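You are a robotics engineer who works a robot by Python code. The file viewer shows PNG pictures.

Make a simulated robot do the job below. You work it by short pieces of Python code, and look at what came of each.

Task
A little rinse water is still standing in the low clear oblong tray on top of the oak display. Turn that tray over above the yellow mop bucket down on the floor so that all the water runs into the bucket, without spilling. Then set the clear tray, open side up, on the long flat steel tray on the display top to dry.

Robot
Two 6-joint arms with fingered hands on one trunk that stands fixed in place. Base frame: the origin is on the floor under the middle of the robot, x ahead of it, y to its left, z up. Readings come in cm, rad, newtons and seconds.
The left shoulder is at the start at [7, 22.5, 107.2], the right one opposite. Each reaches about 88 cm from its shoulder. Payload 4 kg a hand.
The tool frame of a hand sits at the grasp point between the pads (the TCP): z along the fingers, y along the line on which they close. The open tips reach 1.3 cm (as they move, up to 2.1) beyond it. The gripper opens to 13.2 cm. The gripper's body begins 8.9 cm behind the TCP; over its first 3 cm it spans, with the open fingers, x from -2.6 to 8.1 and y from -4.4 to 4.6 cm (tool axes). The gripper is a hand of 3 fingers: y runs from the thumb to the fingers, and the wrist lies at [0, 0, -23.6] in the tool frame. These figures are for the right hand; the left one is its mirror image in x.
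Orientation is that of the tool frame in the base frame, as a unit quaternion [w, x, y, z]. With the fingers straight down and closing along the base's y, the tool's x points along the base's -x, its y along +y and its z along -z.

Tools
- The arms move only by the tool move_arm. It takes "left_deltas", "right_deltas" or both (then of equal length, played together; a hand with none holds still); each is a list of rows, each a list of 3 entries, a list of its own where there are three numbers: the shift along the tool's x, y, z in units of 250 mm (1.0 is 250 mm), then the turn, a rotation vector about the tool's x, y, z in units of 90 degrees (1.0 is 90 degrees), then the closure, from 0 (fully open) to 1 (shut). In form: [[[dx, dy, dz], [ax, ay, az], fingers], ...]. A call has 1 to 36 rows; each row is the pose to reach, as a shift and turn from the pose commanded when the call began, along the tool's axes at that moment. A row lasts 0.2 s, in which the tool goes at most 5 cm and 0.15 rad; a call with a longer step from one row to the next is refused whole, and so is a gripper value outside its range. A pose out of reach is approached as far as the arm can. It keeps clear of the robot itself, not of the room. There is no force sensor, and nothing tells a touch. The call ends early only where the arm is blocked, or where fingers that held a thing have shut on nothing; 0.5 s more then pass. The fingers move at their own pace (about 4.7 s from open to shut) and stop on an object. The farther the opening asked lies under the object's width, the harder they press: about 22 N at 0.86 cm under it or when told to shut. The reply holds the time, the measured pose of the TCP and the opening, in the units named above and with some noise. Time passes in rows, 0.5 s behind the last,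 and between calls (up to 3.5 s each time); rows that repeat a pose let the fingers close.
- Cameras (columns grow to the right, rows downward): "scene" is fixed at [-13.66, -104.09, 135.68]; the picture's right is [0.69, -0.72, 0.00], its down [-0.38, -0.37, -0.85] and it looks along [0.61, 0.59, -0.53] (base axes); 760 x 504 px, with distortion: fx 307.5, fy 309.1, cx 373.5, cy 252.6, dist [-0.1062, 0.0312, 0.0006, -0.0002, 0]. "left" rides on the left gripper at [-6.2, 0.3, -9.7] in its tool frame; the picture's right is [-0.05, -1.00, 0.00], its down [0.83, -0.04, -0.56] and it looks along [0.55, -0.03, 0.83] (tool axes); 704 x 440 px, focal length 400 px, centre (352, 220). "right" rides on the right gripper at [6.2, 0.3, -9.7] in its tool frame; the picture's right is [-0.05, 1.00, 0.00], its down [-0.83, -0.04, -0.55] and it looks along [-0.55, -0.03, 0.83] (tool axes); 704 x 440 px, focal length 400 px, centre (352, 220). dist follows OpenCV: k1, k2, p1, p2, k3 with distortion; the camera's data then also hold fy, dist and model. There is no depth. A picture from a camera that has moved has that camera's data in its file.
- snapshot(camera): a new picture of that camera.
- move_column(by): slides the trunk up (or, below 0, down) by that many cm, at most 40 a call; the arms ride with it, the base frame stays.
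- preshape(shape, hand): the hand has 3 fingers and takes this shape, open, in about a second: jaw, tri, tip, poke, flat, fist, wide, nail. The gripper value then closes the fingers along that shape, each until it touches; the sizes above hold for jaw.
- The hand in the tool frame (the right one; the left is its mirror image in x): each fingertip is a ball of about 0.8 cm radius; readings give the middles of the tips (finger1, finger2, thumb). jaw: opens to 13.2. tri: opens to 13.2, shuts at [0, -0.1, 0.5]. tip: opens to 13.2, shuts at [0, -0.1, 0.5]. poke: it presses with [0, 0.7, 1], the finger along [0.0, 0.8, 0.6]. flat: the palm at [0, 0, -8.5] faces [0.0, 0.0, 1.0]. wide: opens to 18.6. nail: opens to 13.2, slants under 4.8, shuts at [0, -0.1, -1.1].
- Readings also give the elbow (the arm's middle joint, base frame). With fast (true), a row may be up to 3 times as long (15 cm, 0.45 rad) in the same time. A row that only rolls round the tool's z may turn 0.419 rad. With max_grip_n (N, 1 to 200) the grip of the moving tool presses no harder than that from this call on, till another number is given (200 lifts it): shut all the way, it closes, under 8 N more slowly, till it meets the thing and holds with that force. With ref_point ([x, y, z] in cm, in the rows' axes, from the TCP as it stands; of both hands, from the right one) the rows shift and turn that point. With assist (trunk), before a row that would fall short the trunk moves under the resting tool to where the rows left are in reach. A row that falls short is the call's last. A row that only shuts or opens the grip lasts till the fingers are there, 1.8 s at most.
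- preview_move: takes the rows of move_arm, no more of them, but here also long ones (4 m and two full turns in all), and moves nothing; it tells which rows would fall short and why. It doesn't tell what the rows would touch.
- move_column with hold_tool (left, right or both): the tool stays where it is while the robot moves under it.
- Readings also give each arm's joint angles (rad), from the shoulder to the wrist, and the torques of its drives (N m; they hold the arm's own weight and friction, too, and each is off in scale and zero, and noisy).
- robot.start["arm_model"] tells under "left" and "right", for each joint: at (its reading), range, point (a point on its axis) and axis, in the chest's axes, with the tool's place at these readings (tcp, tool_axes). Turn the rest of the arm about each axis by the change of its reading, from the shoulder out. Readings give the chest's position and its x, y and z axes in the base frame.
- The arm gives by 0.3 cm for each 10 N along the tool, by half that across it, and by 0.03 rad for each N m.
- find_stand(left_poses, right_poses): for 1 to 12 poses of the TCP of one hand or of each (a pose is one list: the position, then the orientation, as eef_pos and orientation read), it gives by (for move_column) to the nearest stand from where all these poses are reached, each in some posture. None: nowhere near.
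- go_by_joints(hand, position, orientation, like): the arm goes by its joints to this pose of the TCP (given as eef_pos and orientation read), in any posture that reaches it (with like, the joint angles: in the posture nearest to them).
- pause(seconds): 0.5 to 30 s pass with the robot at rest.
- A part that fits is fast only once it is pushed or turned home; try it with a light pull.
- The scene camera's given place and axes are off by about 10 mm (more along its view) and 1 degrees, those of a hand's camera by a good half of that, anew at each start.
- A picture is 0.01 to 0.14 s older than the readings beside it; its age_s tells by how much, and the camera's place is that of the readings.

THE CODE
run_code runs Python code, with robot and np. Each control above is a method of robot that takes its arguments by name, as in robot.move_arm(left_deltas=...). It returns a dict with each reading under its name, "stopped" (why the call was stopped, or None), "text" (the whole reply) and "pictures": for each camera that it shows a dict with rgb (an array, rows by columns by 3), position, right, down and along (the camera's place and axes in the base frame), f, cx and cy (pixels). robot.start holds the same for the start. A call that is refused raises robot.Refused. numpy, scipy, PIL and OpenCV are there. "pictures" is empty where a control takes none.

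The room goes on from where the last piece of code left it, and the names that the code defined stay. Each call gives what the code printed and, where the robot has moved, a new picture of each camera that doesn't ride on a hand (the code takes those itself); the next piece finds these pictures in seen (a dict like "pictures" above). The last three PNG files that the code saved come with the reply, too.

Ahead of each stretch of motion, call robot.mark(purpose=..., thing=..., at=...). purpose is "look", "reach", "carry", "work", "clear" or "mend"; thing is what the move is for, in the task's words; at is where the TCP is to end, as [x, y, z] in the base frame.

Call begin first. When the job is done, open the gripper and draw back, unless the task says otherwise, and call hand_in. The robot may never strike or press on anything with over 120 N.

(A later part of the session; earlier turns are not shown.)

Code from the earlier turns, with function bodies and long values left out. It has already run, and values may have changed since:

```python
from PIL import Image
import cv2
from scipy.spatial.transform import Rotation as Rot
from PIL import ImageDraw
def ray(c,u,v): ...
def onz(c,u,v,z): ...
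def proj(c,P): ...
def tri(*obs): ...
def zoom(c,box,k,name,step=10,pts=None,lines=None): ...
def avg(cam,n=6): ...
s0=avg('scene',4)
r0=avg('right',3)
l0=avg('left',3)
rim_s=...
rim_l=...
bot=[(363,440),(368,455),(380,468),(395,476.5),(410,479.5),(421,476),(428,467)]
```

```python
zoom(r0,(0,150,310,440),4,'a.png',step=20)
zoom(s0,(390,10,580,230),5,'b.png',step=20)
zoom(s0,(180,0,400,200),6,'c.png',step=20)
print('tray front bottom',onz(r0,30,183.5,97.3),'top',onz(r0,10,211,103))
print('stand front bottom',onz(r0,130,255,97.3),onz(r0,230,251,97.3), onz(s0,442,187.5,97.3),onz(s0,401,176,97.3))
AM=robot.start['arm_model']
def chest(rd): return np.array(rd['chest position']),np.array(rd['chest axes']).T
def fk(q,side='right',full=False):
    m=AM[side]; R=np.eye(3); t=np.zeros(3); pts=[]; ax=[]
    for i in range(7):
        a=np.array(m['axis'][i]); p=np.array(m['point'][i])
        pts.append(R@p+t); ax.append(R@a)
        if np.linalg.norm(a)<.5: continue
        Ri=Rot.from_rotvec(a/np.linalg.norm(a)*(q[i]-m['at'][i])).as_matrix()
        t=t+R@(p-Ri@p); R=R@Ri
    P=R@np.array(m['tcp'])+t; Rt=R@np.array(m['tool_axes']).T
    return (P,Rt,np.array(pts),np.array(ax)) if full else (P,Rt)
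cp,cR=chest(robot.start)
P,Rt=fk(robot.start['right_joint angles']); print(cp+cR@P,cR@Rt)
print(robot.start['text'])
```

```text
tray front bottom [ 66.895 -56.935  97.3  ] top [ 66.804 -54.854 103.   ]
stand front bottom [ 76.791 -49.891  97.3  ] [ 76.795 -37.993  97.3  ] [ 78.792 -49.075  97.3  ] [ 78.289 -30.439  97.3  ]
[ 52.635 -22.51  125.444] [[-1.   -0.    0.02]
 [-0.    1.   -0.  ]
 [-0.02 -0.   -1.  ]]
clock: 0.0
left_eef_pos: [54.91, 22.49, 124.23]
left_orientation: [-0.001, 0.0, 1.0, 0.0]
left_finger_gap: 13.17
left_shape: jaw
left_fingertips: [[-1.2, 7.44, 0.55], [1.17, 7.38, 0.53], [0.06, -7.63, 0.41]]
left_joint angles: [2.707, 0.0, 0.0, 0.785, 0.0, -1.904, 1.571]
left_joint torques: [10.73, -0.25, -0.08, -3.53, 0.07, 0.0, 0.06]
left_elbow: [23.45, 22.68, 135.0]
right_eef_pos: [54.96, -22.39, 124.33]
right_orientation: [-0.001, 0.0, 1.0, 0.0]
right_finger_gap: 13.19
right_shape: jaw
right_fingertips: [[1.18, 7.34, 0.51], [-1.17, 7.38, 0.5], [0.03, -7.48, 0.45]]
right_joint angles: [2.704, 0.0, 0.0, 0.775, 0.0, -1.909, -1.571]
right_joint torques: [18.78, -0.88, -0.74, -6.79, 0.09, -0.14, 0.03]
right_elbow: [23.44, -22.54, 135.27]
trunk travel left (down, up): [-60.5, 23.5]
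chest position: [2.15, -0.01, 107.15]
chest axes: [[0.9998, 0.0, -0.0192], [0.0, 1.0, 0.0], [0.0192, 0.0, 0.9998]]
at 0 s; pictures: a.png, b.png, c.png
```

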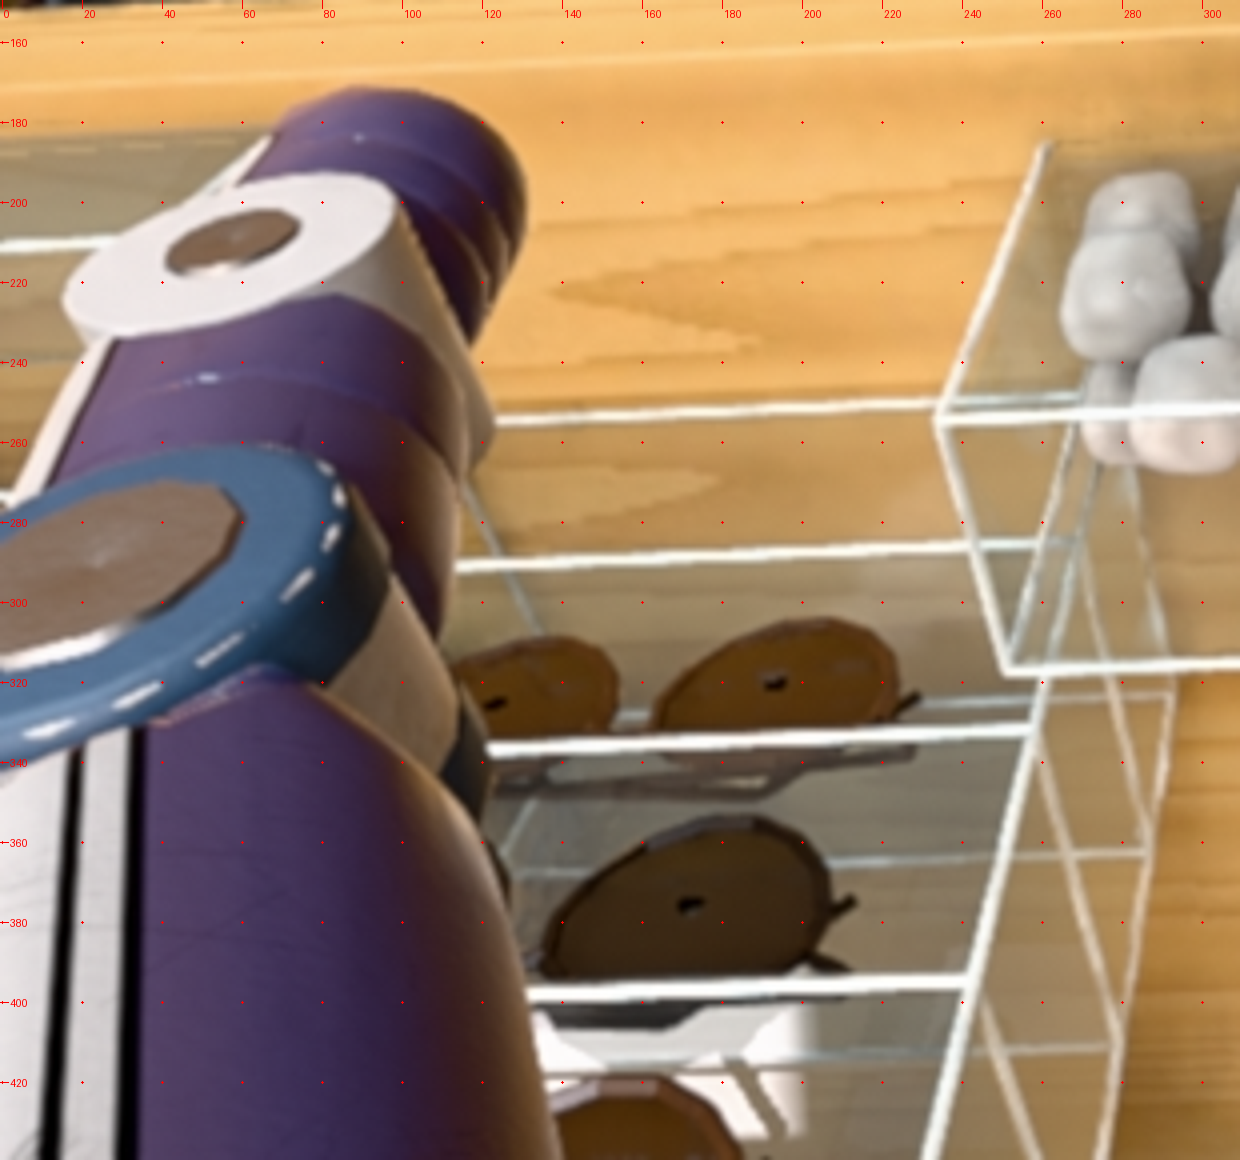

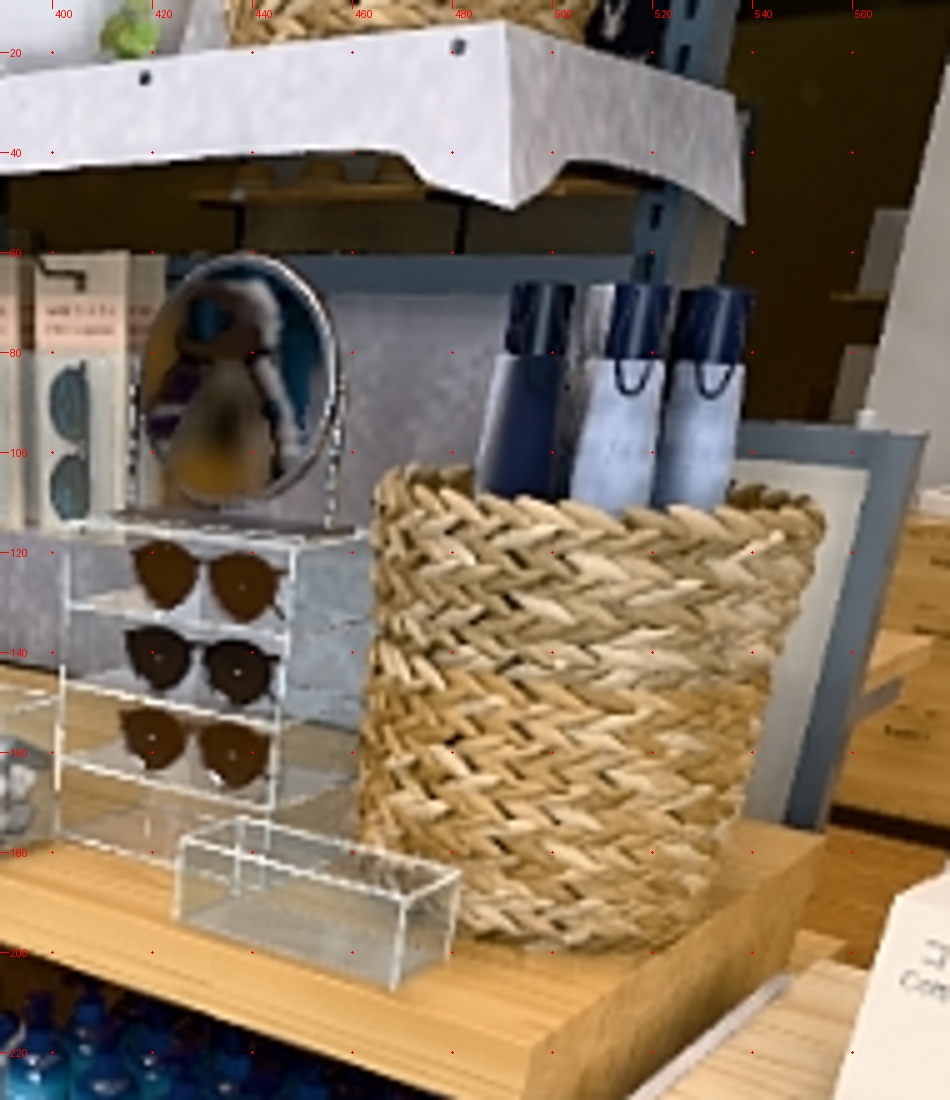

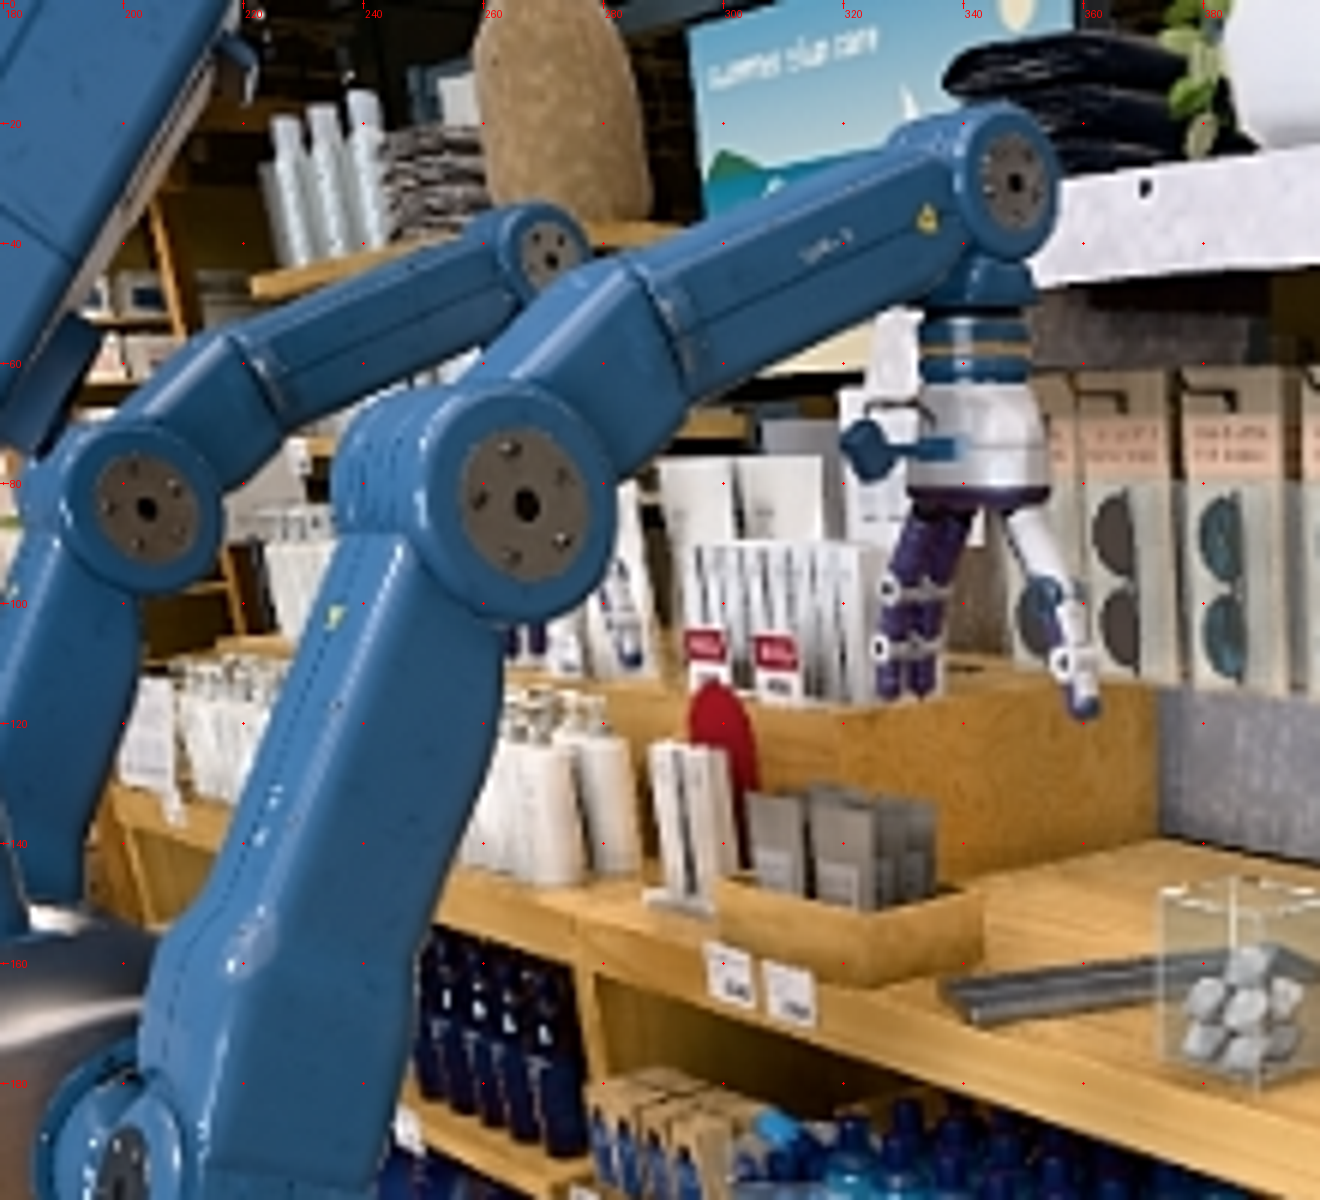

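```python
def q2R(q): return Rot.from_quat([q[1],q[2],q[3],q[0]]).as_matrix()
def R2q(R):
    q=Rot.from_matrix(R).as_quat(); return [float(q[3]),float(q[0]),float(q[1]),float(q[2])]
rd=robot.snapshot(camera='scene')
print(rd['text'])
st=robot.start
p=np.array(st['right_eef_pos']);R=q2R(st['right_orientation'])
tips=np.array(st['right_fingertips'])
print('read',proj(s0,p+tips@R.T), proj(s0,p+R@[0,-3.5,-23.6]))
P,Rt,pts,ax=fk(st['right_joint angles'],full=True)
print('model',proj(s0,cp+cR@P+tips@(cR@Rt).T), proj(s0,cp+cR@pts[5]+[0,-3.5,0]))
print('elbow',proj(s0,np.array(st['right_elbow'])+[0,-4.5,0]))
pl=np.array(st['left_eef_pos'])
print('left',proj(s0,pl+np.array(st['left_fingertips'])@R.T), proj(s0,pl+R@[0,-3.5,-23.6]),proj(s0,np.array(st['left_elbow'])+[0,-4.5,0]))
```

```text
taken
read [[321.559 105.889]
 [327.027 105.211]
 [354.37  108.869]] [[342.628  17.859]]
model [[315.899 103.059]
 [321.535 102.234]
 [348.867 105.688]] [[334.843  11.997]]
elbow [[246.16   70.587]]
left [[262.175  98.993]
 [257.222  99.471]
 [277.653 100.688]] [[263.582  31.801]] [[184.917  73.89 ]]
at 0 s; pictures: none, as the robot has not moved
```

```python
zoom(s0,(250,85,370,130),12,'a.png')
zoom(r0,(220,170,370,330),7,'b.png')
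print(proj(r0,p+tips@R.T)*2)
print(proj(l0,pl+np.array(st['left_fingertips'])@R.T)*2)
```

```text
[[1233.208  308.869]
 [1188.898  447.142]
 [ 228.701  424.965]]
[[ 181.049  311.815]
 [ 231.638  452.96 ]
 [1211.615  439.528]]
at 0 s; pictures: a.png, b.png
```

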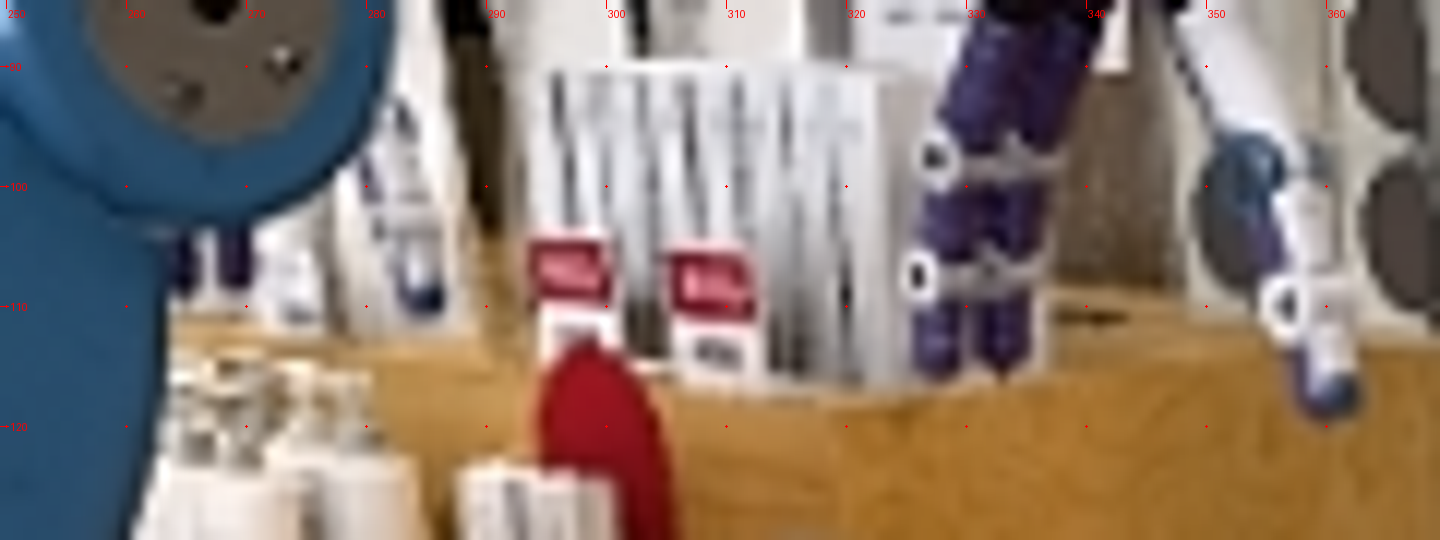

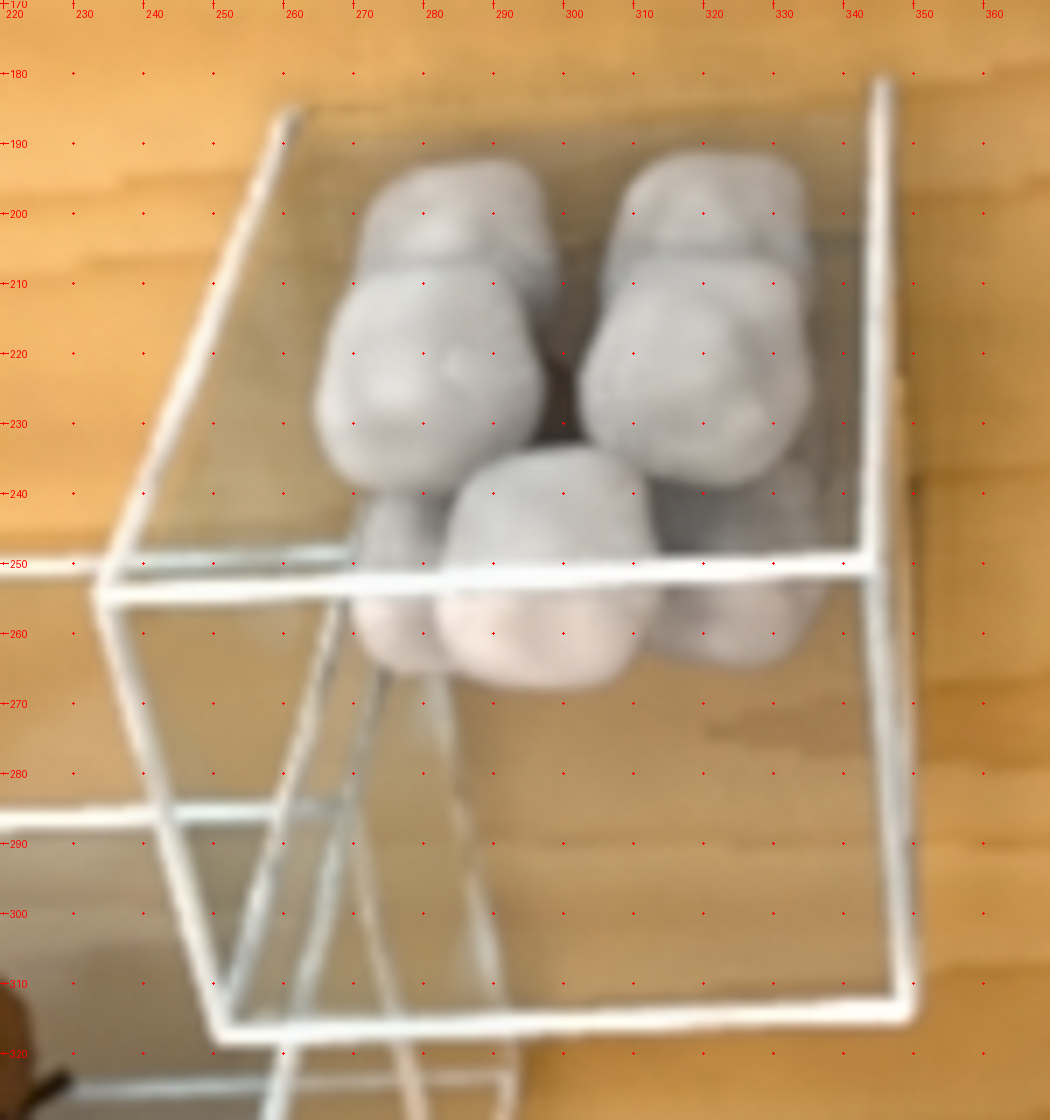

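```python
from scipy.optimize import least_squares
def adj(c,x):
    # x: shift (cam axes, cm), rotvec (cam axes)
    M=np.stack([c['right'],c['down'],c['along']],1)
    U,_,Vt=np.linalg.svd(M); M=U@Vt
    M2=M@Rot.from_rotvec(x[3:6]).as_matrix()
    d=dict(c); d['position']=np.array(c['position'])+M@x[:3]; d['right'],d['down'],d['along']=M2.T
    return d
def boxpt(b,z0,i,j,k):
    cx,cy,yaw,w,l,h=b
    c,s_=np.cos(yaw),np.sin(yaw)
    return np.array([cx+c*i*w/2-s_*j*l/2,cy+s_*i*w/2+c*j*l/2,z0+k*h])
views={'s':s0,'r0':r0}
obs=[('s','cube',(-1,-1,1),389.3,152),('s','cube',(-1,1,1),373,148),('s','cube',(1,1,1),385,145.5),('s','cube',(1,-1,1),401.3,149),('s','cube',(-1,-1,0),389,182.3),('s','cube',(-1,1,0),373,176.8),
('r0','cube',(-1,-1,1),234.5,254.5),('r0','cube',(-1,1,1),344,250),('r0','cube',(1,1,1),348.7,314),('r0','cube',(1,-1,1),251.3,317),('r0','cube',(-1,-1,0),261,185.5),('r0','cube',(-1,1,0),345.5,181),
('s','tray',(-1,1,0),424.5,193.5),('s','tray',(-1,-1,0),468,207.7),('s','tray',(1,-1,0),478.8,201.5),('s','tray',(1,1,0),436.5,188.5),
('s','tray',(-1,1,1),426,177.4),('s','tray',(-1,-1,1),470.3,189.3),('s','tray',(1,-1,1),481.1,184),('s','tray',(1,1,1),437.5,173),
('s','steel',(-1,-1,1),342,167.7),('s','steel',(-1,1,1),335.5,162.8),('s','steel',(1,1,1),392.5,156.8),('s','steel',(1,-1,1),400.8,161),
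('r0','steel',(-1,-1,1),508,145),('r0','steel',(1,1,1),453,355),('r0','steel',(1,-1,1),393,340.5),
('s','stand',(-1,-1,0),442,187.5),('s','stand',(-1,1,0),401,176),('s','stand',(-1,-1,1),448.3,118),('s','stand',(-1,1,1),402.5,114.5),('r0','stand',(-1,1,0),276,248.5)]
# line obs: view, obj, cornerA, cornerB, u, v
lobs=[('r0','tray',(-1,-1,0),(-1,1,0),5,183.5),('r0','tray',(-1,-1,0),(-1,1,0),60,181),('r0','tray',(-1,-1,1),(-1,1,1),10,210.7)]
known=[('s',p+R@tips[0],327.7,113.8),('s',p+R@tips[1],333,113.5),('s',p+R@tips[2],360,117),
('s',pl+R@np.array(st['left_fingertips'][0]),269,107),('s',pl+R@np.array(st['left_fingertips'][1]),264.3,107.6),('s',pl+R@np.array(st['left_fingertips'][2]),284.6,109)]
knownr=[('r0',p+R@tips[0],599,140),('r0',p+R@tips[1],575,208),('r0',p+R@tips[2],100,199)]
names=['cube','tray','steel','stand']
x0=np.r_[np.zeros(12),97.3, 72,-28,0,7,8.7,11, 70.5,-57,0,6.8,16.5,5.7, 80,-9.5,-.37,29,8.8,1.2, 83,-40,0,12,18,24]
def unpack(x): return {n:x[13+6*i:19+6*i] for i,n in enumerate(names)}
def cams(x): return {k:adj(c,x[:6] if k[0]=='s' else x[6:12]) for k,c in views.items()}
def res(x):
    C=cams(x);B=unpack(x);z0=x[12];r=[]
    for v,o,c,u,w in obs: r+=list((proj(C[v],boxpt(B[o],z0,*c))[0]-[u,w])/(0.5 if v[0]=='s' else 1.2))
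    for v,o,a,b,u,w in lobs:
        A,Bb=proj(C[v],[boxpt(B[o],z0,*a),boxpt(B[o],z0,*b)]);d=(Bb-A)/np.linalg.norm(Bb-A)
        r.append((d[0]*(w-A[1])-d[1]*(u-A[0]))/1.2)
    for v,P,u,w in known: r+=list((proj(C[v],P)[0]-[u,w])/0.6)
    for v,P,u,w in knownr: r+=list((proj(C[v],P)[0]-[u,w])/5)
    r+=list(x[:3]/[1,1,1.5])+list(x[3:6]/.0175)+list(x[6:9]/.5)+list(x[9:12]/.01)
    r.append((B['stand'][3]-12)/1)
    return np.array(r)
sol=least_squares(res,x0);X=sol.x
sd=np.sqrt(np.diag(np.linalg.inv(sol.jac.T@sol.jac)))
print(sol.cost,X[:6],X[6:12],X[12],sd[12]);print(unpack(X));print(unpack(sd));print(sol.fun.round(1))
```

```text
15.346027130360016 [-0.097 -0.199 -0.519  0.018 -0.018  0.001] [ 0.432  0.46  -0.044  0.003  0.003  0.004] 100.72991394573702 0.31215676653428764
{'cube': array([ 70.187, -27.325,  -0.002,   6.586,   8.084,  10.615]), 'tray': array([ 68.672, -56.589,  -0.001,   6.725,  15.967,   5.521]), 'steel': array([ 77.384, -10.094,  -0.382,  26.719,   8.177,   1.321]), 'stand': array([ 80.619, -39.768,   0.033,  12.   ,  17.995,  22.472])}
{'cube': array([0.25 , 0.151, 0.01 , 0.128, 0.107, 0.148]), 'tray': array([0.336, 0.374, 0.015, 0.232, 0.233, 0.116]), 'steel': array([0.412, 0.275, 0.009, 0.365, 0.241, 0.174]), 'stand': array([0.63 , 0.411, 0.028, 1.   , 0.368, 0.271])}
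[-0.3 -0.4 -0.5  0.6  0.2  0.   0.2 -0.5 -0.5 -2.1  0.2 -0.3 -0.3 -0.  -0.1 -0.2  0.1 -0.4 -0.2  0.2  0.1 -0.  -0.1  0.5  0.   0.8 -0.4 -0.8 -0.3 -0.4 -0.4
  0.9 -0.6  0.1  0.2  0.4  0.7  0.4  0.4  0.1 -0.7  0.7  0.2  0.9 -0.4 -0.6 -0.1 -0.6  0.   0.4  0.  -0.2 -0.5  0.3 -0.2 -0.6  0.4  1.1  0.2  1.3  1.3 -1.4
  0.9 -1.1  0.3  0.4 -1.  -0.   0.3  0.1 -0.4  0.2 -0.3  0.3  0.5  0.1  0.4 -0.3 -0.1 -0.1 -0.2  0.7  0.3 -0.1  0.2 -0.1 -0.2 -0.3  1.  -1.   0.   0.9  0.9
 -0.1  0.3  0.3  0.4 -0. ]
at 0 s; pictures: none, as the robot has not moved
```

```python
C=cams(X);S=C['s'];Z0=X[12]
print('basket bottom',np.round([onz(S,u,v,Z0) for u,v in [(482,196),(490,197.5),(500,199.5),(512,200),(522,198),(530,190)]],1))
def onx(c,u,v,x):
    o,d=ray(c,u,v); return o+d*(x-o[0])/d[0]
for nm,(a,b) in {'top':((464,108),(554.5,113)),'mid':((463,145),(543,148)),'low':((461,176),(533,184))}.items():
    da=ray(S,*a)[1];db=ray(S,*b)[1];A=np.arctan2(da[1],da[0]);Bq=np.arctan2(db[1],db[0])
    for D in (106,108,110):
        print(nm,D,S['position'][:2]+D*np.array([np.cos((A+Bq)/2),np.sin((A+Bq)/2)]),D*np.sin((A-Bq)/2),S['position'][2]+D*da[2]/np.hypot(da[0],da[1]))
print('edge',np.round([onz(S,u,v,Z0) for u,v in [(496,219),(350,173),(554,177),(200,131),(275,153)]],1), np.round([onz(C['r0'],u,v,Z0) for u,v in [(380,154.5),(560,145),(50,170)]],1))
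print('foot',onz(S,450.5,414.5,0), onz(S,290,290,0),onz(S,226,242,0))
print('wood box',np.round([onz(S,u,v,Z0) for u,v in [(324,164),(343,159.5),(300,157)]],1))
print('upper shelf',[onx(S,492,50,x).round(1) for x in (80,90,100)])
for z in (24,26,28,30):
    a=np.array([onz(S,u,v,z)[:2] for u,v in rim_s],np.float32); b=np.array([onz(l0,u,v,z)[:2] for u,v in rim_l],np.float32)
    w=np.array([onz(S,u,v,z+1)[:2] for u,v in [(382,420),(386,405),(397,394.5),(410,391.5),(422,394),(438,408),(443,425),(430,447),(415,450),(402,448),(386,434)]],np.float32)
    print(z,cv2.fitEllipse(a),a.min(0),a.max(0),'|',b.min(0),b.max(0),cv2.fitEllipse(w))
print('estop',tri((S,284,352),(l0,462,127)))
print('clip',tri((S,385,443),(l0,686,133)))
```

```text
basket bottom [[ 77.1 -63.1 100.7]
 [ 77.7 -65.6 100.7]
 [ 78.4 -68.7 100.7]
 [ 80.8 -71.7 100.7]
 [ 85.  -73.3 100.7]
 [ 94.9 -72.3 100.7]]
top 106 [ 84.018 -63.82 ] 12.983952735685197 126.39854218159549
top 108 [ 85.867 -63.057] 13.228932975981145 126.2150233485185
top 110 [ 87.716 -62.294] 13.473913216277092 126.03150451544151
mid 106 [ 84.034 -63.858] 12.042063071090299 115.11976373255678
mid 108 [ 85.883 -63.096] 12.269271808280683 114.7234377589319
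mid 110 [ 87.732 -62.334] 12.496480545471066 114.327111785307
low 106 [ 84.063 -63.928] 11.545983167350851 104.79849780875567
low 108 [ 85.913 -63.167] 11.76383190635747 104.20743096864396
low 110 [ 87.762 -62.406] 11.98168064536409 103.61636412853225
edge [[ 63.5 -74.4 100.7]
 [ 64.1 -13.2 100.7]
 [117.8 -73.5 100.7]
 [ 63.2 161.4 100.7]
 [ 62.1  42.5 100.7]] [[ 64.3 -19.9 100.7]
 [ 64.3  -3.7 100.7]
 [ 64.2 -50.7 100.7]]
foot [ 67.064 -72.514   0.   ] [66.597 62.635  0.   ] [ 62.79  169.659   0.   ]
wood box [[ 65.5   5.6 100.7]
 [ 76.    5.2 100.7]
 [ 65.7  24.8 100.7]]
upper shelf [array([ 80. , -58.1, 142.3]), array([ 90. , -53.2, 142.9]), array([100. , -48.3, 143.6])]
24 ((39.39838409423828, -62.80998611450195), (27.26652717590332, 37.62696075439453), 3.844546318054199) [ 25.748 -81.455] [ 52.815 -44.076] | [ 22.482 -74.179] [ 50.017 -50.263] ((40.79682540893555, -68.8626937866211), (22.710119247436523, 23.382238388061523), 138.12913513183594)
26 ((38.44648361206055, -63.549198150634766), (26.780166625976562, 36.95580291748047), 3.844557046890259) [ 25.04  -81.862] [ 51.624 -45.149] | [ 23.187 -72.412] [ 50.22  -48.931] ((39.811187744140625, -69.49961853027344), (22.3013858795166, 22.961414337158203), 138.12921142578125)
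28 ((37.49458312988281, -64.28840637207031), (26.293807983398438, 36.284637451171875), 3.8445520401000977) [ 24.331 -82.268] [ 50.432 -46.222] | [ 23.891 -70.645] [ 50.423 -47.599] ((38.82555389404297, -70.13654327392578), (21.892656326293945, 22.540584564208984), 138.1291046142578)
30 ((36.54268264770508, -65.02761840820312), (25.80744743347168, 35.61347961425781), 3.8445546627044678) [ 23.623 -82.675] [ 49.241 -47.296] | [ 24.596 -68.877] [ 50.627 -46.266] ((37.83992004394531, -70.77347564697266), (21.483924865722656, 22.11975860595703), 138.12911987304688)
estop (array([22.99, -9.49, 28.69]), [np.float64(0.02), np.float64(0.02)])
clip (array([ 25.11, -69.71,  30.91]), [np.float64(0.22), np.float64(0.22)])
at 0 s; pictures: none, as the robot has not moved
```

```python
Rx=Rot.from_rotvec([0,0.0183,0]).as_matrix()
def chestc(dz=0): return Rx@(cp+cR[:,2]*dz),Rx@cR
def FK(q,dz=0):
    c,Rc=chestc(dz);P,Rt,pts,ax=fk(q,full=True)
    return c+Rc@P,Rc@Rt,c+pts@Rc.T,ax@Rc.T
print(FK(st['right_joint angles'])[:2])
RNG=np.array(AM['right']['range']);idx=[0,1,3,4,5,6]
def IK(P,Rt,q0,dz=0,it=60):
    q=np.array(q0,float)
    for _ in range(it):
        p_,R_,pts,ax=FK(q,dz)
        e=np.r_[(P-p_)/25,Rot.from_matrix(Rt@R_.T).as_rotvec()]
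        if np.linalg.norm(e)<3e-4: break
        J=np.array([np.r_[np.cross(ax[i],p_-pts[i])/25,ax[i]] for i in idx]).T
        d=J.T@np.linalg.solve(J@J.T+1e-4*np.eye(6),e); d*=min(1,.3/np.abs(d).max())
        q[idx]+=d; q[3]=max(q[3],.22)
    return q,np.linalg.norm(e)
def margin(q): return min(np.min(q[idx]-RNG[idx,0]),np.min(RNG[idx,1]-q[idx]))
Rz=lambda a:Rot.from_euler('z',a,degrees=True).as_matrix()
Ry=lambda a:Rot.from_euler('y',a,degrees=True).as_matrix()
Rxx=lambda a:Rot.from_euler('x',a,degrees=True).as_matrix()
def G(b):  # hand in tray frame (x to the far end, z up), camera on top
    b=np.radians(b); z=np.array([np.sin(b),0,-np.cos(b)]); x=np.array([np.cos(b),0,np.sin(b)])
    return np.stack([x,np.cross(z,x),z],1)
q_st=np.array(st['right_joint angles'])
for b in (35,45,50):
  for dz in (0,10):
    for q0 in ([2,.3,0,.8,.8,-1.5,2.8],[2,.3,0,.8,-.8,-1.5,-2.8]):
        q,e=IK(np.array([68.7,-56,103.8]),Rz(-90)@G(b),q0,dz); print('grasp',b,dz,q,round(e,4),round(margin(q),2))
    q,e=IK(np.array([76,-9.5,104]),Rz(-22)@G(b),[2,-.2,0,.8,.5,-1,1.5],dz); print('place',b,dz,q,round(e,4),round(margin(q),2))
```

```text
(array([ 54.922, -22.51 , 124.46 ]), array([[-1.   , -0.   ,  0.002],
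       [-0.   ,  1.   , -0.   ],
       [-0.002, -0.   , -1.   ]]))
grasp 35 0 [ 2.039  0.322  0.     0.325 -0.707 -1.485  2.831] 0.5768 0.17
grasp 35 0 [ 1.915  0.316  0.     0.22  -0.675 -1.576 -3.526] 0.5235 -0.52
place 35 0 [ 2.38  -0.348  0.     0.956 -0.168 -0.897  2.339] 0.0 0.05
grasp 35 10 [ 2.013  0.339  0.     0.612 -0.762 -1.24   3.031] 0.0001 -0.03
grasp 35 10 [ 2.013  0.339  0.     0.612 -0.762 -1.24  -3.253] 0.0 -0.25
place 35 10 [ 2.299 -0.381  0.     1.127 -0.248 -0.663  2.47 ] 0.0 0.02
grasp 45 0 [ 2.077  0.277  0.     0.516 -0.905 -1.37   3.001] 0.0 0.0
grasp 45 0 [ 2.077  0.277  0.     0.516 -0.905 -1.37  -3.282] 0.0 -0.28
place 45 0 [ 2.473 -0.42   0.     1.173 -0.315 -0.655  2.525] 0.0 -0.02
grasp 45 10 [ 2.038  0.297  0.     0.755 -0.971 -1.188  3.22 ] 0.0 -0.22
grasp 45 10 [ 2.038  0.297  0.     0.755 -0.971 -1.188 -3.063] 0.0 -0.06
place 45 10 [ 2.353 -0.455  0.     1.292 -0.534 -0.471  2.802] 0.0 -0.05
grasp 50 0 [ 2.107  0.26   0.     0.624 -1.009 -1.331  3.098] 0.0 -0.1
grasp 50 0 [ 2.107  0.26   0.     0.625 -1.009 -1.331 -3.185] 0.0001 -0.18
place 50 0 [ 2.503 -0.457  0.     1.258 -0.439 -0.556  2.673] 0.0 -0.06
grasp 50 10 [ 2.034  0.276  0.     0.802 -1.07  -1.184  3.309] 0.0 -0.31
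grasp 50 10 [ 2.034  0.276  0.     0.802 -1.07  -1.184 -2.974] 0.0 0.03
place 50 10 [ 2.366 -0.491  0.     1.355 -0.769 -0.413  3.062] 0.0003 -0.09
at 0 s; pictures: none, as the robot has not moved
```

```python
def G2(b): return G(b)@Rz(180)
for b in (35,40,45):
  for dz in (0,5,10):
    q,e=IK(np.array([68.7,-56,103.8]),Rz(-90)@G2(b),[2,.3,0,.8,-.8,-1.5,0],dz); print('grasp',b,dz,q,round(e,4),round(margin(q),2))
    q,e=IK(np.array([77.4,-10.1,104]),Rz(-22)@G2(b),[2,-.2,0,.8,-.3,-1,-1],dz); print('place',b,dz,q,round(e,4),round(margin(q),2))
b=42
out=[]
for dz in (-20,-30,-40):
 for psi in (-135,-110,-90,-70,-45,-20,0,20,45):
  for phi in (-70,-45,0,45,70):
    al=psi+phi
    lip=np.array([8,np.sign(phi)*3.3,2.6])
    q=np.array([1.7,.3,0,1.2,-.9,-.8,0.]); 
    # carry continuation
    R0=Rz(psi);P0=np.array([36.5,-54,38])-R0@lip
    q,e=IK(np.array([50,-52,108.]),Rz(-90)@G2(b),[2.3,.3,0,1.5,-.9,-1.3,0],0)
    Q=[q];ok=True
    for t in np.linspace(0,1,9)[1:]:
        q,e=IK(np.array([50,-52,108.])*(1-t)+P0*t,Rz(-90*(1-t)+psi*t)@G2(b),q,dz*t,it=25);Q.append(q)
        if e>.003 or margin(q)<.02: ok=False;break
    if not ok: continue
    thm=0
    for th in range(10,181,10):
        Rtr=Rz(al)@Ry(th)@Rz(-phi);Rh=Rtr@G2(b)
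        P=np.array([36.5,-54,38])-Rtr@lip
        W=P-23.6*Rh[:,2]
        if W[2]<39: P[2]+=39-W[2];W[2]=39
        q2,e=IK(P,Rh,q,dz,it=25)
        if e>.003 or margin(q2)<.02 or W[0]>55 or np.abs(q2-q).max()>.7: break
        q=q2;Q.append(q);thm=th;Wl=W
    if thm>=140: out.append((round(np.abs(np.diff(Q,axis=0)).sum(),1),dz,psi,phi,thm,Wl.round(0),q.round(2)))
for o in sorted(out,key=lambda o:o[0]): print(o)
```

```text
grasp 35 0 [ 2.085  0.323  0.     0.438 -0.717 -1.452 -0.284] 0.6167 0.4
place 35 0 [ 2.32  -0.322  0.     0.859 -0.195 -0.936 -0.813] 0.0 0.08
grasp 35 5 [ 2.014  0.327  0.     0.458 -0.729 -1.36  -0.212] 0.0 0.42
place 35 5 [ 2.298 -0.339  0.     0.975 -0.223 -0.806 -0.755] 0.0002 0.06
grasp 35 10 [ 2.013  0.339  0.     0.612 -0.762 -1.24  -0.111] 0.0 0.58
place 35 10 [ 2.249 -0.352  0.     1.046 -0.274 -0.697 -0.683] 0.0001 0.05
grasp 40 0 [ 2.     0.293  0.     0.321 -0.788 -1.45  -0.262] 0.0 0.29
place 40 0 [ 2.379 -0.355  0.     0.992 -0.257 -0.801 -0.732] 0.0 0.05
grasp 40 5 [ 2.059  0.308  0.     0.589 -0.84  -1.301 -0.11 ] 0.0001 0.55
place 40 5 [ 2.343 -0.373  0.     1.086 -0.308 -0.684 -0.651] 0.0 0.03
grasp 40 10 [ 2.032  0.318  0.     0.694 -0.869 -1.205 -0.014] 0.0 0.66
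place 40 10 [ 2.285 -0.386  0.     1.144 -0.39  -0.587 -0.547] 0.0 0.02
grasp 45 0 [ 2.077  0.277  0.     0.517 -0.905 -1.37  -0.14 ] 0.0 0.48
place 45 0 [ 2.423 -0.388  0.     1.101 -0.346 -0.682 -0.623] 0.0 0.01
grasp 45 5 [ 2.08   0.289  0.     0.677 -0.944 -1.267 -0.016] 0.0 0.64
place 45 5 [ 2.376 -0.407  0.     1.179 -0.43  -0.579 -0.508] 0.0 -0.01
grasp 45 10 [ 2.038  0.296  0.     0.756 -0.972 -1.188  0.079] 0.0 0.7
place 45 10 [ 2.309 -0.42   0.     1.225 -0.557 -0.498 -0.357] 0.0 -0.02
at 0 s; pictures: none, as the robot has not moved
```

```python
def trial(dz,psi,phi,b=42,verbose=False):
    al=psi+phi
    lip=np.array([8,np.sign(phi)*3.3,2.6])
    R0=Rz(psi);P0=np.array([36.5,-54,38])-R0@lip
    q,e=IK(np.array([54,-54,108.]),Rz(-90)@G2(b),[2.3,.3,0,1.5,-.9,-1.3,0],0)
    Q=[q]
    for t in np.linspace(0,1,9)[1:]:
        q,e=IK(np.array([54,-54,108.])*(1-t)+P0*t,Rz(-90*(1-t)+psi*t)@G2(b),q,dz*t,it=25);Q.append(q)
        if verbose: print(t,q,e)
        if e>.003 or margin(q)<.02: return ('carry',t,q.round(2),round(e,3))
    for th in range(10,181,10):
        Rtr=Rz(al)@Ry(th)@Rz(-phi);Rh=Rtr@G2(b)
        P=np.array([36.5,-54,38])-Rtr@lip
        W=P-23.6*Rh[:,2]
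        if W[2]<39: P[2]+=39-W[2];W[2]=39
        q2,e=IK(P,Rh,q,dz,it=25)
        if verbose: print(th,q2,e,W)
        if e>.003 or margin(q2)<.02 or W[0]>55 or np.abs(q2-q).max()>.7: return ('tilt',th,q2.round(2),round(e,3),W.round(0))
        q=q2;Q.append(q)
    return ('ok',round(np.abs(np.diff(Q,axis=0)).sum(),1),q.round(2))
for dz in (-30,-40):
 for psi in (-135,-90,-45,0,45):
  for phi in (-45,0,45):
    print(dz,psi,phi,trial(dz,psi,phi))
```

```text
-30 -135 -45 ('tilt', 60, array([ 2.55,  1.43,  0.  ,  2.22, -2.55, -1.15,  2.14]), np.float64(0.143), array([ 33., -40.,  62.]))
-30 -135 0 ('tilt', 50, array([ 2.7 ,  1.42,  0.  ,  1.82, -1.46, -0.97,  1.03]), np.float64(0.095), array([ 39., -51.,  66.]))
-30 -135 45 ('tilt', 90, array([ 1.49,  0.96,  0.  ,  0.53,  0.32, -2.11, -0.37]), np.float64(1.05), array([ 51., -69.,  57.]))
-30 -90 -45 ('tilt', 40, array([ 2.66,  1.76,  0.  ,  2.32, -2.27, -1.14,  0.87]), np.float64(0.52), array([ 30., -40.,  62.]))
-30 -90 0 ('tilt', 40, array([ 2.85,  1.72,  0.  ,  2.04, -1.85, -1.38,  0.47]), np.float64(0.143), array([ 36., -45.,  65.]))
-30 -90 45 ('tilt', 90, array([ 1.62,  0.58,  0.  ,  0.72, -0.35, -1.92, -0.92]), np.float64(0.0), array([ 57., -54.,  57.]))
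-30 -45 -45 ('carry', np.float64(0.625), array([ 2.84,  1.55,  0.  ,  2.38, -2.41, -1.63,  0.42]), np.float64(0.114))
-30 -45 0 ('carry', np.float64(0.375), array([ 2.96,  1.01,  0.  ,  2.17, -1.92, -1.39,  0.52]), np.float64(0.0))
-30 -45 45 ('carry', np.float64(0.375), array([ 3.04,  1.17,  0.  ,  2.19, -2.  , -1.52,  0.44]), np.float64(0.0))
-30 0 -45 ('carry', np.float64(0.25), array([ 3.08,  0.99,  0.  ,  2.09, -1.84, -1.36,  0.28]), np.float64(0.0))
-30 0 0 ('carry', np.float64(0.25), array([ 3.1 ,  1.04,  0.  ,  2.07, -1.87, -1.39,  0.25]), np.float64(0.0))
-30 0 45 ('carry', np.float64(0.25), array([ 3.12,  1.09,  0.  ,  2.06, -1.9 , -1.41,  0.21]), np.float64(0.0))
-30 45 -45 ('carry', np.float64(0.125), array([ 2.98,  0.7 ,  0.  ,  1.86, -1.55, -1.22,  0.22]), np.float64(0.0))
-30 45 0 ('carry', np.float64(0.125), array([ 2.97,  0.7 ,  0.  ,  1.85, -1.55, -1.21,  0.21]), np.float64(0.0))
-30 45 45 ('carry', np.float64(0.125), array([ 2.96,  0.7 ,  0.  ,  1.83, -1.55, -1.2 ,  0.2 ]), np.float64(0.0))
-40 -135 -45 ('tilt', 50, array([ 2.85,  1.29,  0.  ,  2.19, -2.09, -1.3 ,  1.85]), np.float64(0.048), array([ 37., -40.,  62.]))
-40 -135 0 ('tilt', 50, array([ 3.11,  1.6 ,  0.  ,  1.88, -1.56, -1.41,  1.09]), np.float64(0.204), array([ 39., -51.,  66.]))
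-40 -135 45 ('tilt', 90, array([-0.66,  0.95,  0.  ,  0.52,  3.29, -2.32,  0.91]), np.float64(3.215), array([ 51., -69.,  57.]))
-40 -90 -45 ('tilt', 30, array([ 2.87,  1.46,  0.  ,  2.37, -2.08, -1.37,  1.04]), np.float64(0.249), array([ 33., -37.,  61.]))
-40 -90 0 ('tilt', 30, array([ 3.04,  1.64,  0.  ,  2.2 , -1.84, -1.64,  0.63]), np.float64(0.139), array([ 36., -41.,  63.]))
-40 -90 45 ('tilt', 90, array([ 1.95,  0.63,  0.  ,  0.93, -0.48, -2.01, -0.85]), np.float64(0.0), array([ 57., -54.,  57.]))
-40 -45 -45 ('carry', np.float64(0.375), array([ 2.98,  0.84,  0.  ,  2.13, -1.76, -1.3 ,  0.48]), np.float64(0.0))
-40 -45 0 ('carry', np.float64(0.25), array([ 2.95,  0.69,  0.  ,  1.96, -1.56, -1.26,  0.41]), np.float64(0.0))
-40 -45 45 ('carry', np.float64(0.25), array([ 2.98,  0.74,  0.  ,  1.97, -1.6 , -1.29,  0.4 ]), np.float64(0.0))
-40 0 -45 ('carry', np.float64(0.25), array([ 3.12,  0.94,  0.  ,  2.06, -1.77, -1.35,  0.24]), np.float64(0.0))
-40 0 0 ('carry', np.float64(0.25), array([ 3.13,  0.98,  0.  ,  2.05, -1.8 , -1.37,  0.21]), np.float64(0.0))
-40 0 45 ('carry', np.float64(0.25), array([ 3.15,  1.02,  0.  ,  2.03, -1.82, -1.39,  0.18]), np.float64(0.0))
-40 45 -45 ('carry', np.float64(0.125), array([ 2.99,  0.68,  0.  ,  1.85, -1.52, -1.22,  0.19]), np.float64(0.0))
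-40 45 0 ('carry', np.float64(0.125), array([ 2.98,  0.68,  0.  ,  1.83, -1.52, -1.22,  0.18]), np.float64(0.0))
-40 45 45 ('carry', np.float64(0.125), array([ 2.97,  0.68,  0.  ,  1.81, -1.52, -1.21,  0.17]), np.float64(0.0))
at 0 s; pictures: none, as the robot has not moved
```

```python
def trial(dz,psi,phi,b=42,verbose=False,dal=0):
    lip=np.array([8,np.sign(phi)*3.3,2.6])
    R0=Rz(psi);P0=np.array([36.5,-54,36])-R0@lip
    q,e=IK(np.array([54,-54,108.]),Rz(-90)@G2(b),[2.3,.3,0,1.5,-.9,-1.3,0],0)
    Q=[q]
    for t in np.linspace(0,1,13)[1:]:
        w=np.array([t**3,t**2,t]);tt=t**3
        q,e=IK(np.array([54,-54,108.])*(1-w)+P0*w,Rz(-90*(1-tt)+psi*tt)@G2(b),q,dz*t*t,it=25);Q.append(q)
        if verbose: print(round(t,2),q,round(e,3))
        if e>.003 or margin(q)<.02: return ('carry',round(t,2),q.round(2),round(e,3))
    for th in range(10,181,10):
        al=psi+phi+dal*th/180
        Rtr=Rz(al)@Ry(th)@Rz(-phi);Rh=Rtr@G2(b)
        P=np.array([36.5,-54,36])-Rtr@lip
        W=P-23.6*Rh[:,2]
        if W[2]<37: P[2]+=37-W[2];W[2]=37
        q2,e=IK(P,Rh,q,dz,it=25)
        if verbose: print(th,q2,round(e,3),W)
        if e>.003 or margin(q2)<.02 or W[0]>57 or np.abs(q2-q).max()>.7: return ('tilt',th,q2.round(2),round(e,3),W.round(0))
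        q=q2;Q.append(q)
    return ('ok',180,round(np.abs(np.diff(Q,axis=0)).sum(),1),q.round(2))
for dz in (-12,-22):
 for psi in (-135,-110,-90,-60,-30,0,45):
  for phi in (-80,-45,0,45,80):
    r_=trial(dz,psi,phi)
    print(dz,psi,phi,*r_)
```

```text
-12 -135 -80 carry 1.0 [ 0.72  0.26  0.    0.22 -0.39 -1.48  0.7 ] 0.523
-12 -135 -45 carry 1.0 [ 0.72  0.26  0.    0.22 -0.39 -1.48  0.7 ] 0.523
-12 -135 0 carry 1.0 [ 0.82  0.23  0.    0.22 -0.45 -1.27  0.82] 0.151
-12 -135 45 tilt 60 [ 0.98  0.58  0.    0.22  0.39 -1.66 -0.17] 0.687 [ 51. -57.  60.]
-12 -135 80 tilt 20 [ 0.99  0.27  0.    0.29 -0.29 -1.33  0.54] 0.398 [ 54. -39.  53.]
-12 -110 -80 tilt 60 [ 1.23  0.2   0.    1.49 -2.42 -1.22  3.15] 0.0 [ 31. -30.  50.]
-12 -110 -45 tilt 40 [ 1.57  0.54  0.    1.69 -2.86 -0.63  2.86] 0.0 [ 35. -39.  60.]
-12 -110 0 tilt 40 [ 1.67  0.69  0.    1.53 -0.73 -0.12  0.38] 0.0 [ 39. -46.  63.]
-12 -110 45 tilt 70 [-0.21  0.55  0.    0.22  1.92 -2.67  0.88] 2.757 [ 53. -55.  59.]
-12 -110 80 tilt 50 [ 0.82  0.23  0.    0.22 -0.36 -1.65 -0.1 ] 0.339 [ 54. -38.  51.]
-12 -90 -80 tilt 50 [ 1.23  0.31  0.    1.64 -2.82 -1.31  3.01] 0.0 [ 26. -33.  51.]
-12 -90 -45 tilt 30 [ 1.52  0.51  0.    1.73 -2.92 -0.69  2.57] 0.0 [ 33. -37.  59.]
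-12 -90 0 tilt 40 [ 1.69  0.75  0.    1.62 -1.62 -0.09  0.87] 0.0 [ 36. -45.  63.]
-12 -90 45 tilt 80 [ 0.07  0.59  0.    1.42  2.55 -2.78  1.49] 3.264 [ 55. -52.  57.]
-12 -90 80 tilt 70 [ 0.96  0.18  0.    0.36 -0.63 -1.6  -0.34] 0.582 [ 52. -33.  48.]
-12 -60 -80 tilt 10 [ 1.25  0.35  0.    1.67 -2.86 -1.07  2.18] 0.0 [ 25. -33.  52.]
-12 -60 -45 tilt 10 [ 1.33  0.4   0.    1.72 -2.91 -0.95  2.11] 0.0 [ 27. -35.  54.]
-12 -60 0 tilt 10 [ 1.35  0.47  0.    1.74 -2.87 -0.87  1.97] 0.0 [ 26. -36.  55.]
-12 -60 45 tilt 90 [ 0.83  0.33  0.    0.22 -0.36 -1.83 -1.24] 0.144 [ 55. -44.  55.]
-12 -60 80 tilt 100 [ 0.58  0.07  0.    0.22 -1.15 -1.79 -0.8 ] 0.043 [ 44. -27.  41.]
-12 -30 -80 carry 0.92 [ 1.35  0.53  0.    1.76 -3.06 -1.1   1.8 ] 0.0
-12 -30 -45 carry 0.92 [ 1.35  0.53  0.    1.76 -3.06 -1.1   1.8 ] 0.0
-12 -30 0 carry 0.83 [ 1.56  0.59  0.    1.8  -2.86 -0.97  1.7 ] 0.0
-12 -30 45 carry 0.83 [ 1.56  0.67  0.    1.79 -2.92 -0.96  1.68] 0.0
-12 -30 80 carry 0.83 [ 1.56  0.67  0.    1.79 -2.92 -0.96  1.68] 0.0
-12 0 -80 carry 0.75 [ 1.75  0.72  0.    1.86 -2.88 -0.92  1.48] 0.0
-12 0 -45 carry 0.75 [ 1.75  0.72  0.    1.86 -2.88 -0.92  1.48] 0.0
-12 0 0 carry 0.75 [ 1.76  0.78  0.    1.83 -2.91 -0.89  1.44] 0.0
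-12 0 45 carry 0.75 [ 1.77  0.84  0.    1.8  -2.94 -0.85  1.41] 0.0
-12 0 80 carry 0.75 [ 1.77  0.84  0.    1.8  -2.94 -0.85  1.41] 0.0
-12 45 -80 carry 0.67 [ 1.97  0.93  0.    1.86 -2.85 -0.83  1.15] 0.0
-12 45 -45 carry 0.67 [ 1.97  0.93  0.    1.86 -2.85 -0.83  1.15] 0.0
-12 45 0 carry 0.75 [ 1.81  1.05  0.    1.74 -3.38 -0.72  1.27] 0.0
-12 45 45 carry 0.75 [ 1.8   1.04  0.    1.68 -3.39 -0.67  1.3 ] 0.0
-12 45 80 carry 0.75 [ 1.8   1.04  0.    1.68 -3.39 -0.67  1.3 ] 0.0
-22 -135 -80 tilt 70 [ 1.52  0.18  0.    1.58 -1.95 -1.22  3.11] 0.0 [ 40. -29.  48.]
-22 -135 -45 tilt 70 [ 2.    1.1   0.    2.09 -3.11 -1.07  3.02] 0.0 [ 29. -40.  59.]
-22 -135 0 tilt 60 [ 2.59  1.66  0.    1.67 -1.44 -0.79  0.72] 0.016 [ 36. -55.  64.]
-22 -135 45 tilt 80 [ 0.42  0.78  0.    0.22  1.3  -2.36  0.17] 1.3 [ 51. -65.  57.]
-22 -135 80 tilt 40 [ 1.31  0.37  0.    0.58 -0.26 -1.53  0.24] 0.0 [ 57. -44.  52.]
-22 -110 -80 tilt 60 [ 1.55  0.29  0.    1.87 -2.5  -1.34  3.13] 0.0 [ 31. -30.  50.]
-22 -110 -45 tilt 50 [ 2.06  1.1   0.    2.05 -2.95 -0.79  2.37] 0.0 [ 31. -41.  60.]
-22 -110 0 tilt 70 [ 2.38  1.48  0.    1.53 -0.78 -0.77 -0.18] 0.046 [ 34. -60.  63.]
-22 -110 45 tilt 80 [-0.06  0.61  0.    0.22  2.2  -2.75  0.9 ] 2.383 [ 54. -58.  57.]
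-22 -110 80 tilt 70 [ 1.01  0.27  0.    0.22 -0.43 -1.95 -0.39] 0.162 [ 58. -40.  48.]
-22 -90 -80 tilt 50 [ 1.55  0.49  0.    2.01 -2.93 -1.42  2.86] 0.0 [ 26. -33.  51.]
-22 -90 -45 tilt 40 [ 2.05  1.13  0.    2.08 -2.97 -0.74  1.98] 0.0 [ 30. -40.  60.]
-22 -90 0 tilt 100 [ 0.98  0.91  0.    0.22  0.96 -1.96 -1.16] 0.0 [ 37. -73.  57.]
-22 -90 45 tilt 90 [-0.2   0.6   0.    1.12  3.08 -2.66  1.6 ] 3.4 [ 57. -54.  55.]
-22 -90 80 tilt 100 [ 0.73  0.55  0.    2.44 -3.04 -2.26 -3.82] 2.486 [ 56. -34.  41.]
-22 -60 -80 tilt 10 [ 1.57  0.55  0.    2.03 -2.94 -1.18  1.99] 0.0 [ 25. -33.  52.]
-22 -60 -45 tilt 10 [ 1.67  0.65  0.    2.06 -2.94 -1.05  1.84] 0.0 [ 27. -35.  54.]
-22 -60 0 tilt 10 [ 1.71  0.77  0.    2.08 -2.87 -0.99  1.62] 0.0 [ 26. -36.  55.]
-22 -60 45 carry 1.0 [ 1.5   0.65  0.    2.03 -2.91 -1.23  1.83] 0.0
-22 -60 80 carry 1.0 [ 1.5   0.65  0.    2.03 -2.91 -1.23  1.83] 0.0
-22 -30 -80 carry 0.92 [ 1.67  0.81  0.    2.04 -3.13 -1.15  1.49] 0.0
-22 -30 -45 carry 0.92 [ 1.67  0.81  0.    2.04 -3.13 -1.15  1.49] 0.0
-22 -30 0 carry 0.83 [ 1.84  0.82  0.    2.01 -2.86 -1.03  1.42] 0.0
-22 -30 45 carry 0.83 [ 1.87  0.94  0.    2.   -2.92 -1.02  1.33] 0.0
-22 -30 80 carry 0.83 [ 1.87  0.94  0.    2.   -2.92 -1.02  1.33] 0.0
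-22 0 -80 carry 0.83 [ 1.93  1.19  0.    2.03 -3.24 -0.95  1.05] 0.0
-22 0 -45 carry 0.83 [ 1.93  1.19  0.    2.03 -3.24 -0.95  1.05] 0.0
-22 0 0 carry 0.75 [ 2.03  1.02  0.    1.98 -2.85 -0.94  1.1 ] 0.0
-22 0 45 carry 0.75 [ 2.06  1.09  0.    1.94 -2.86 -0.91  1.01] 0.0
-22 0 80 carry 0.75 [ 2.06  1.09  0.    1.94 -2.86 -0.91  1.01] 0.0
-22 45 -80 carry 0.75 [ 2.2   1.44  0.    1.94 -3.11 -0.68  0.57] 0.12
-22 45 -45 carry 0.75 [ 2.2   1.44  0.    1.94 -3.11 -0.68  0.57] 0.12
-22 45 0 carry 0.75 [ 2.2   1.42  0.    1.88 -3.09 -0.64  0.56] 0.078
-22 45 45 carry 0.75 [ 2.46  1.73  0.    1.82 -2.88 -0.66  0.01] 0.029
-22 45 80 carry 0.75 [ 2.46  1.73  0.    1.82 -2.88 -0.66  0.01] 0.029
at 0 s; pictures: none, as the robot has not moved
```

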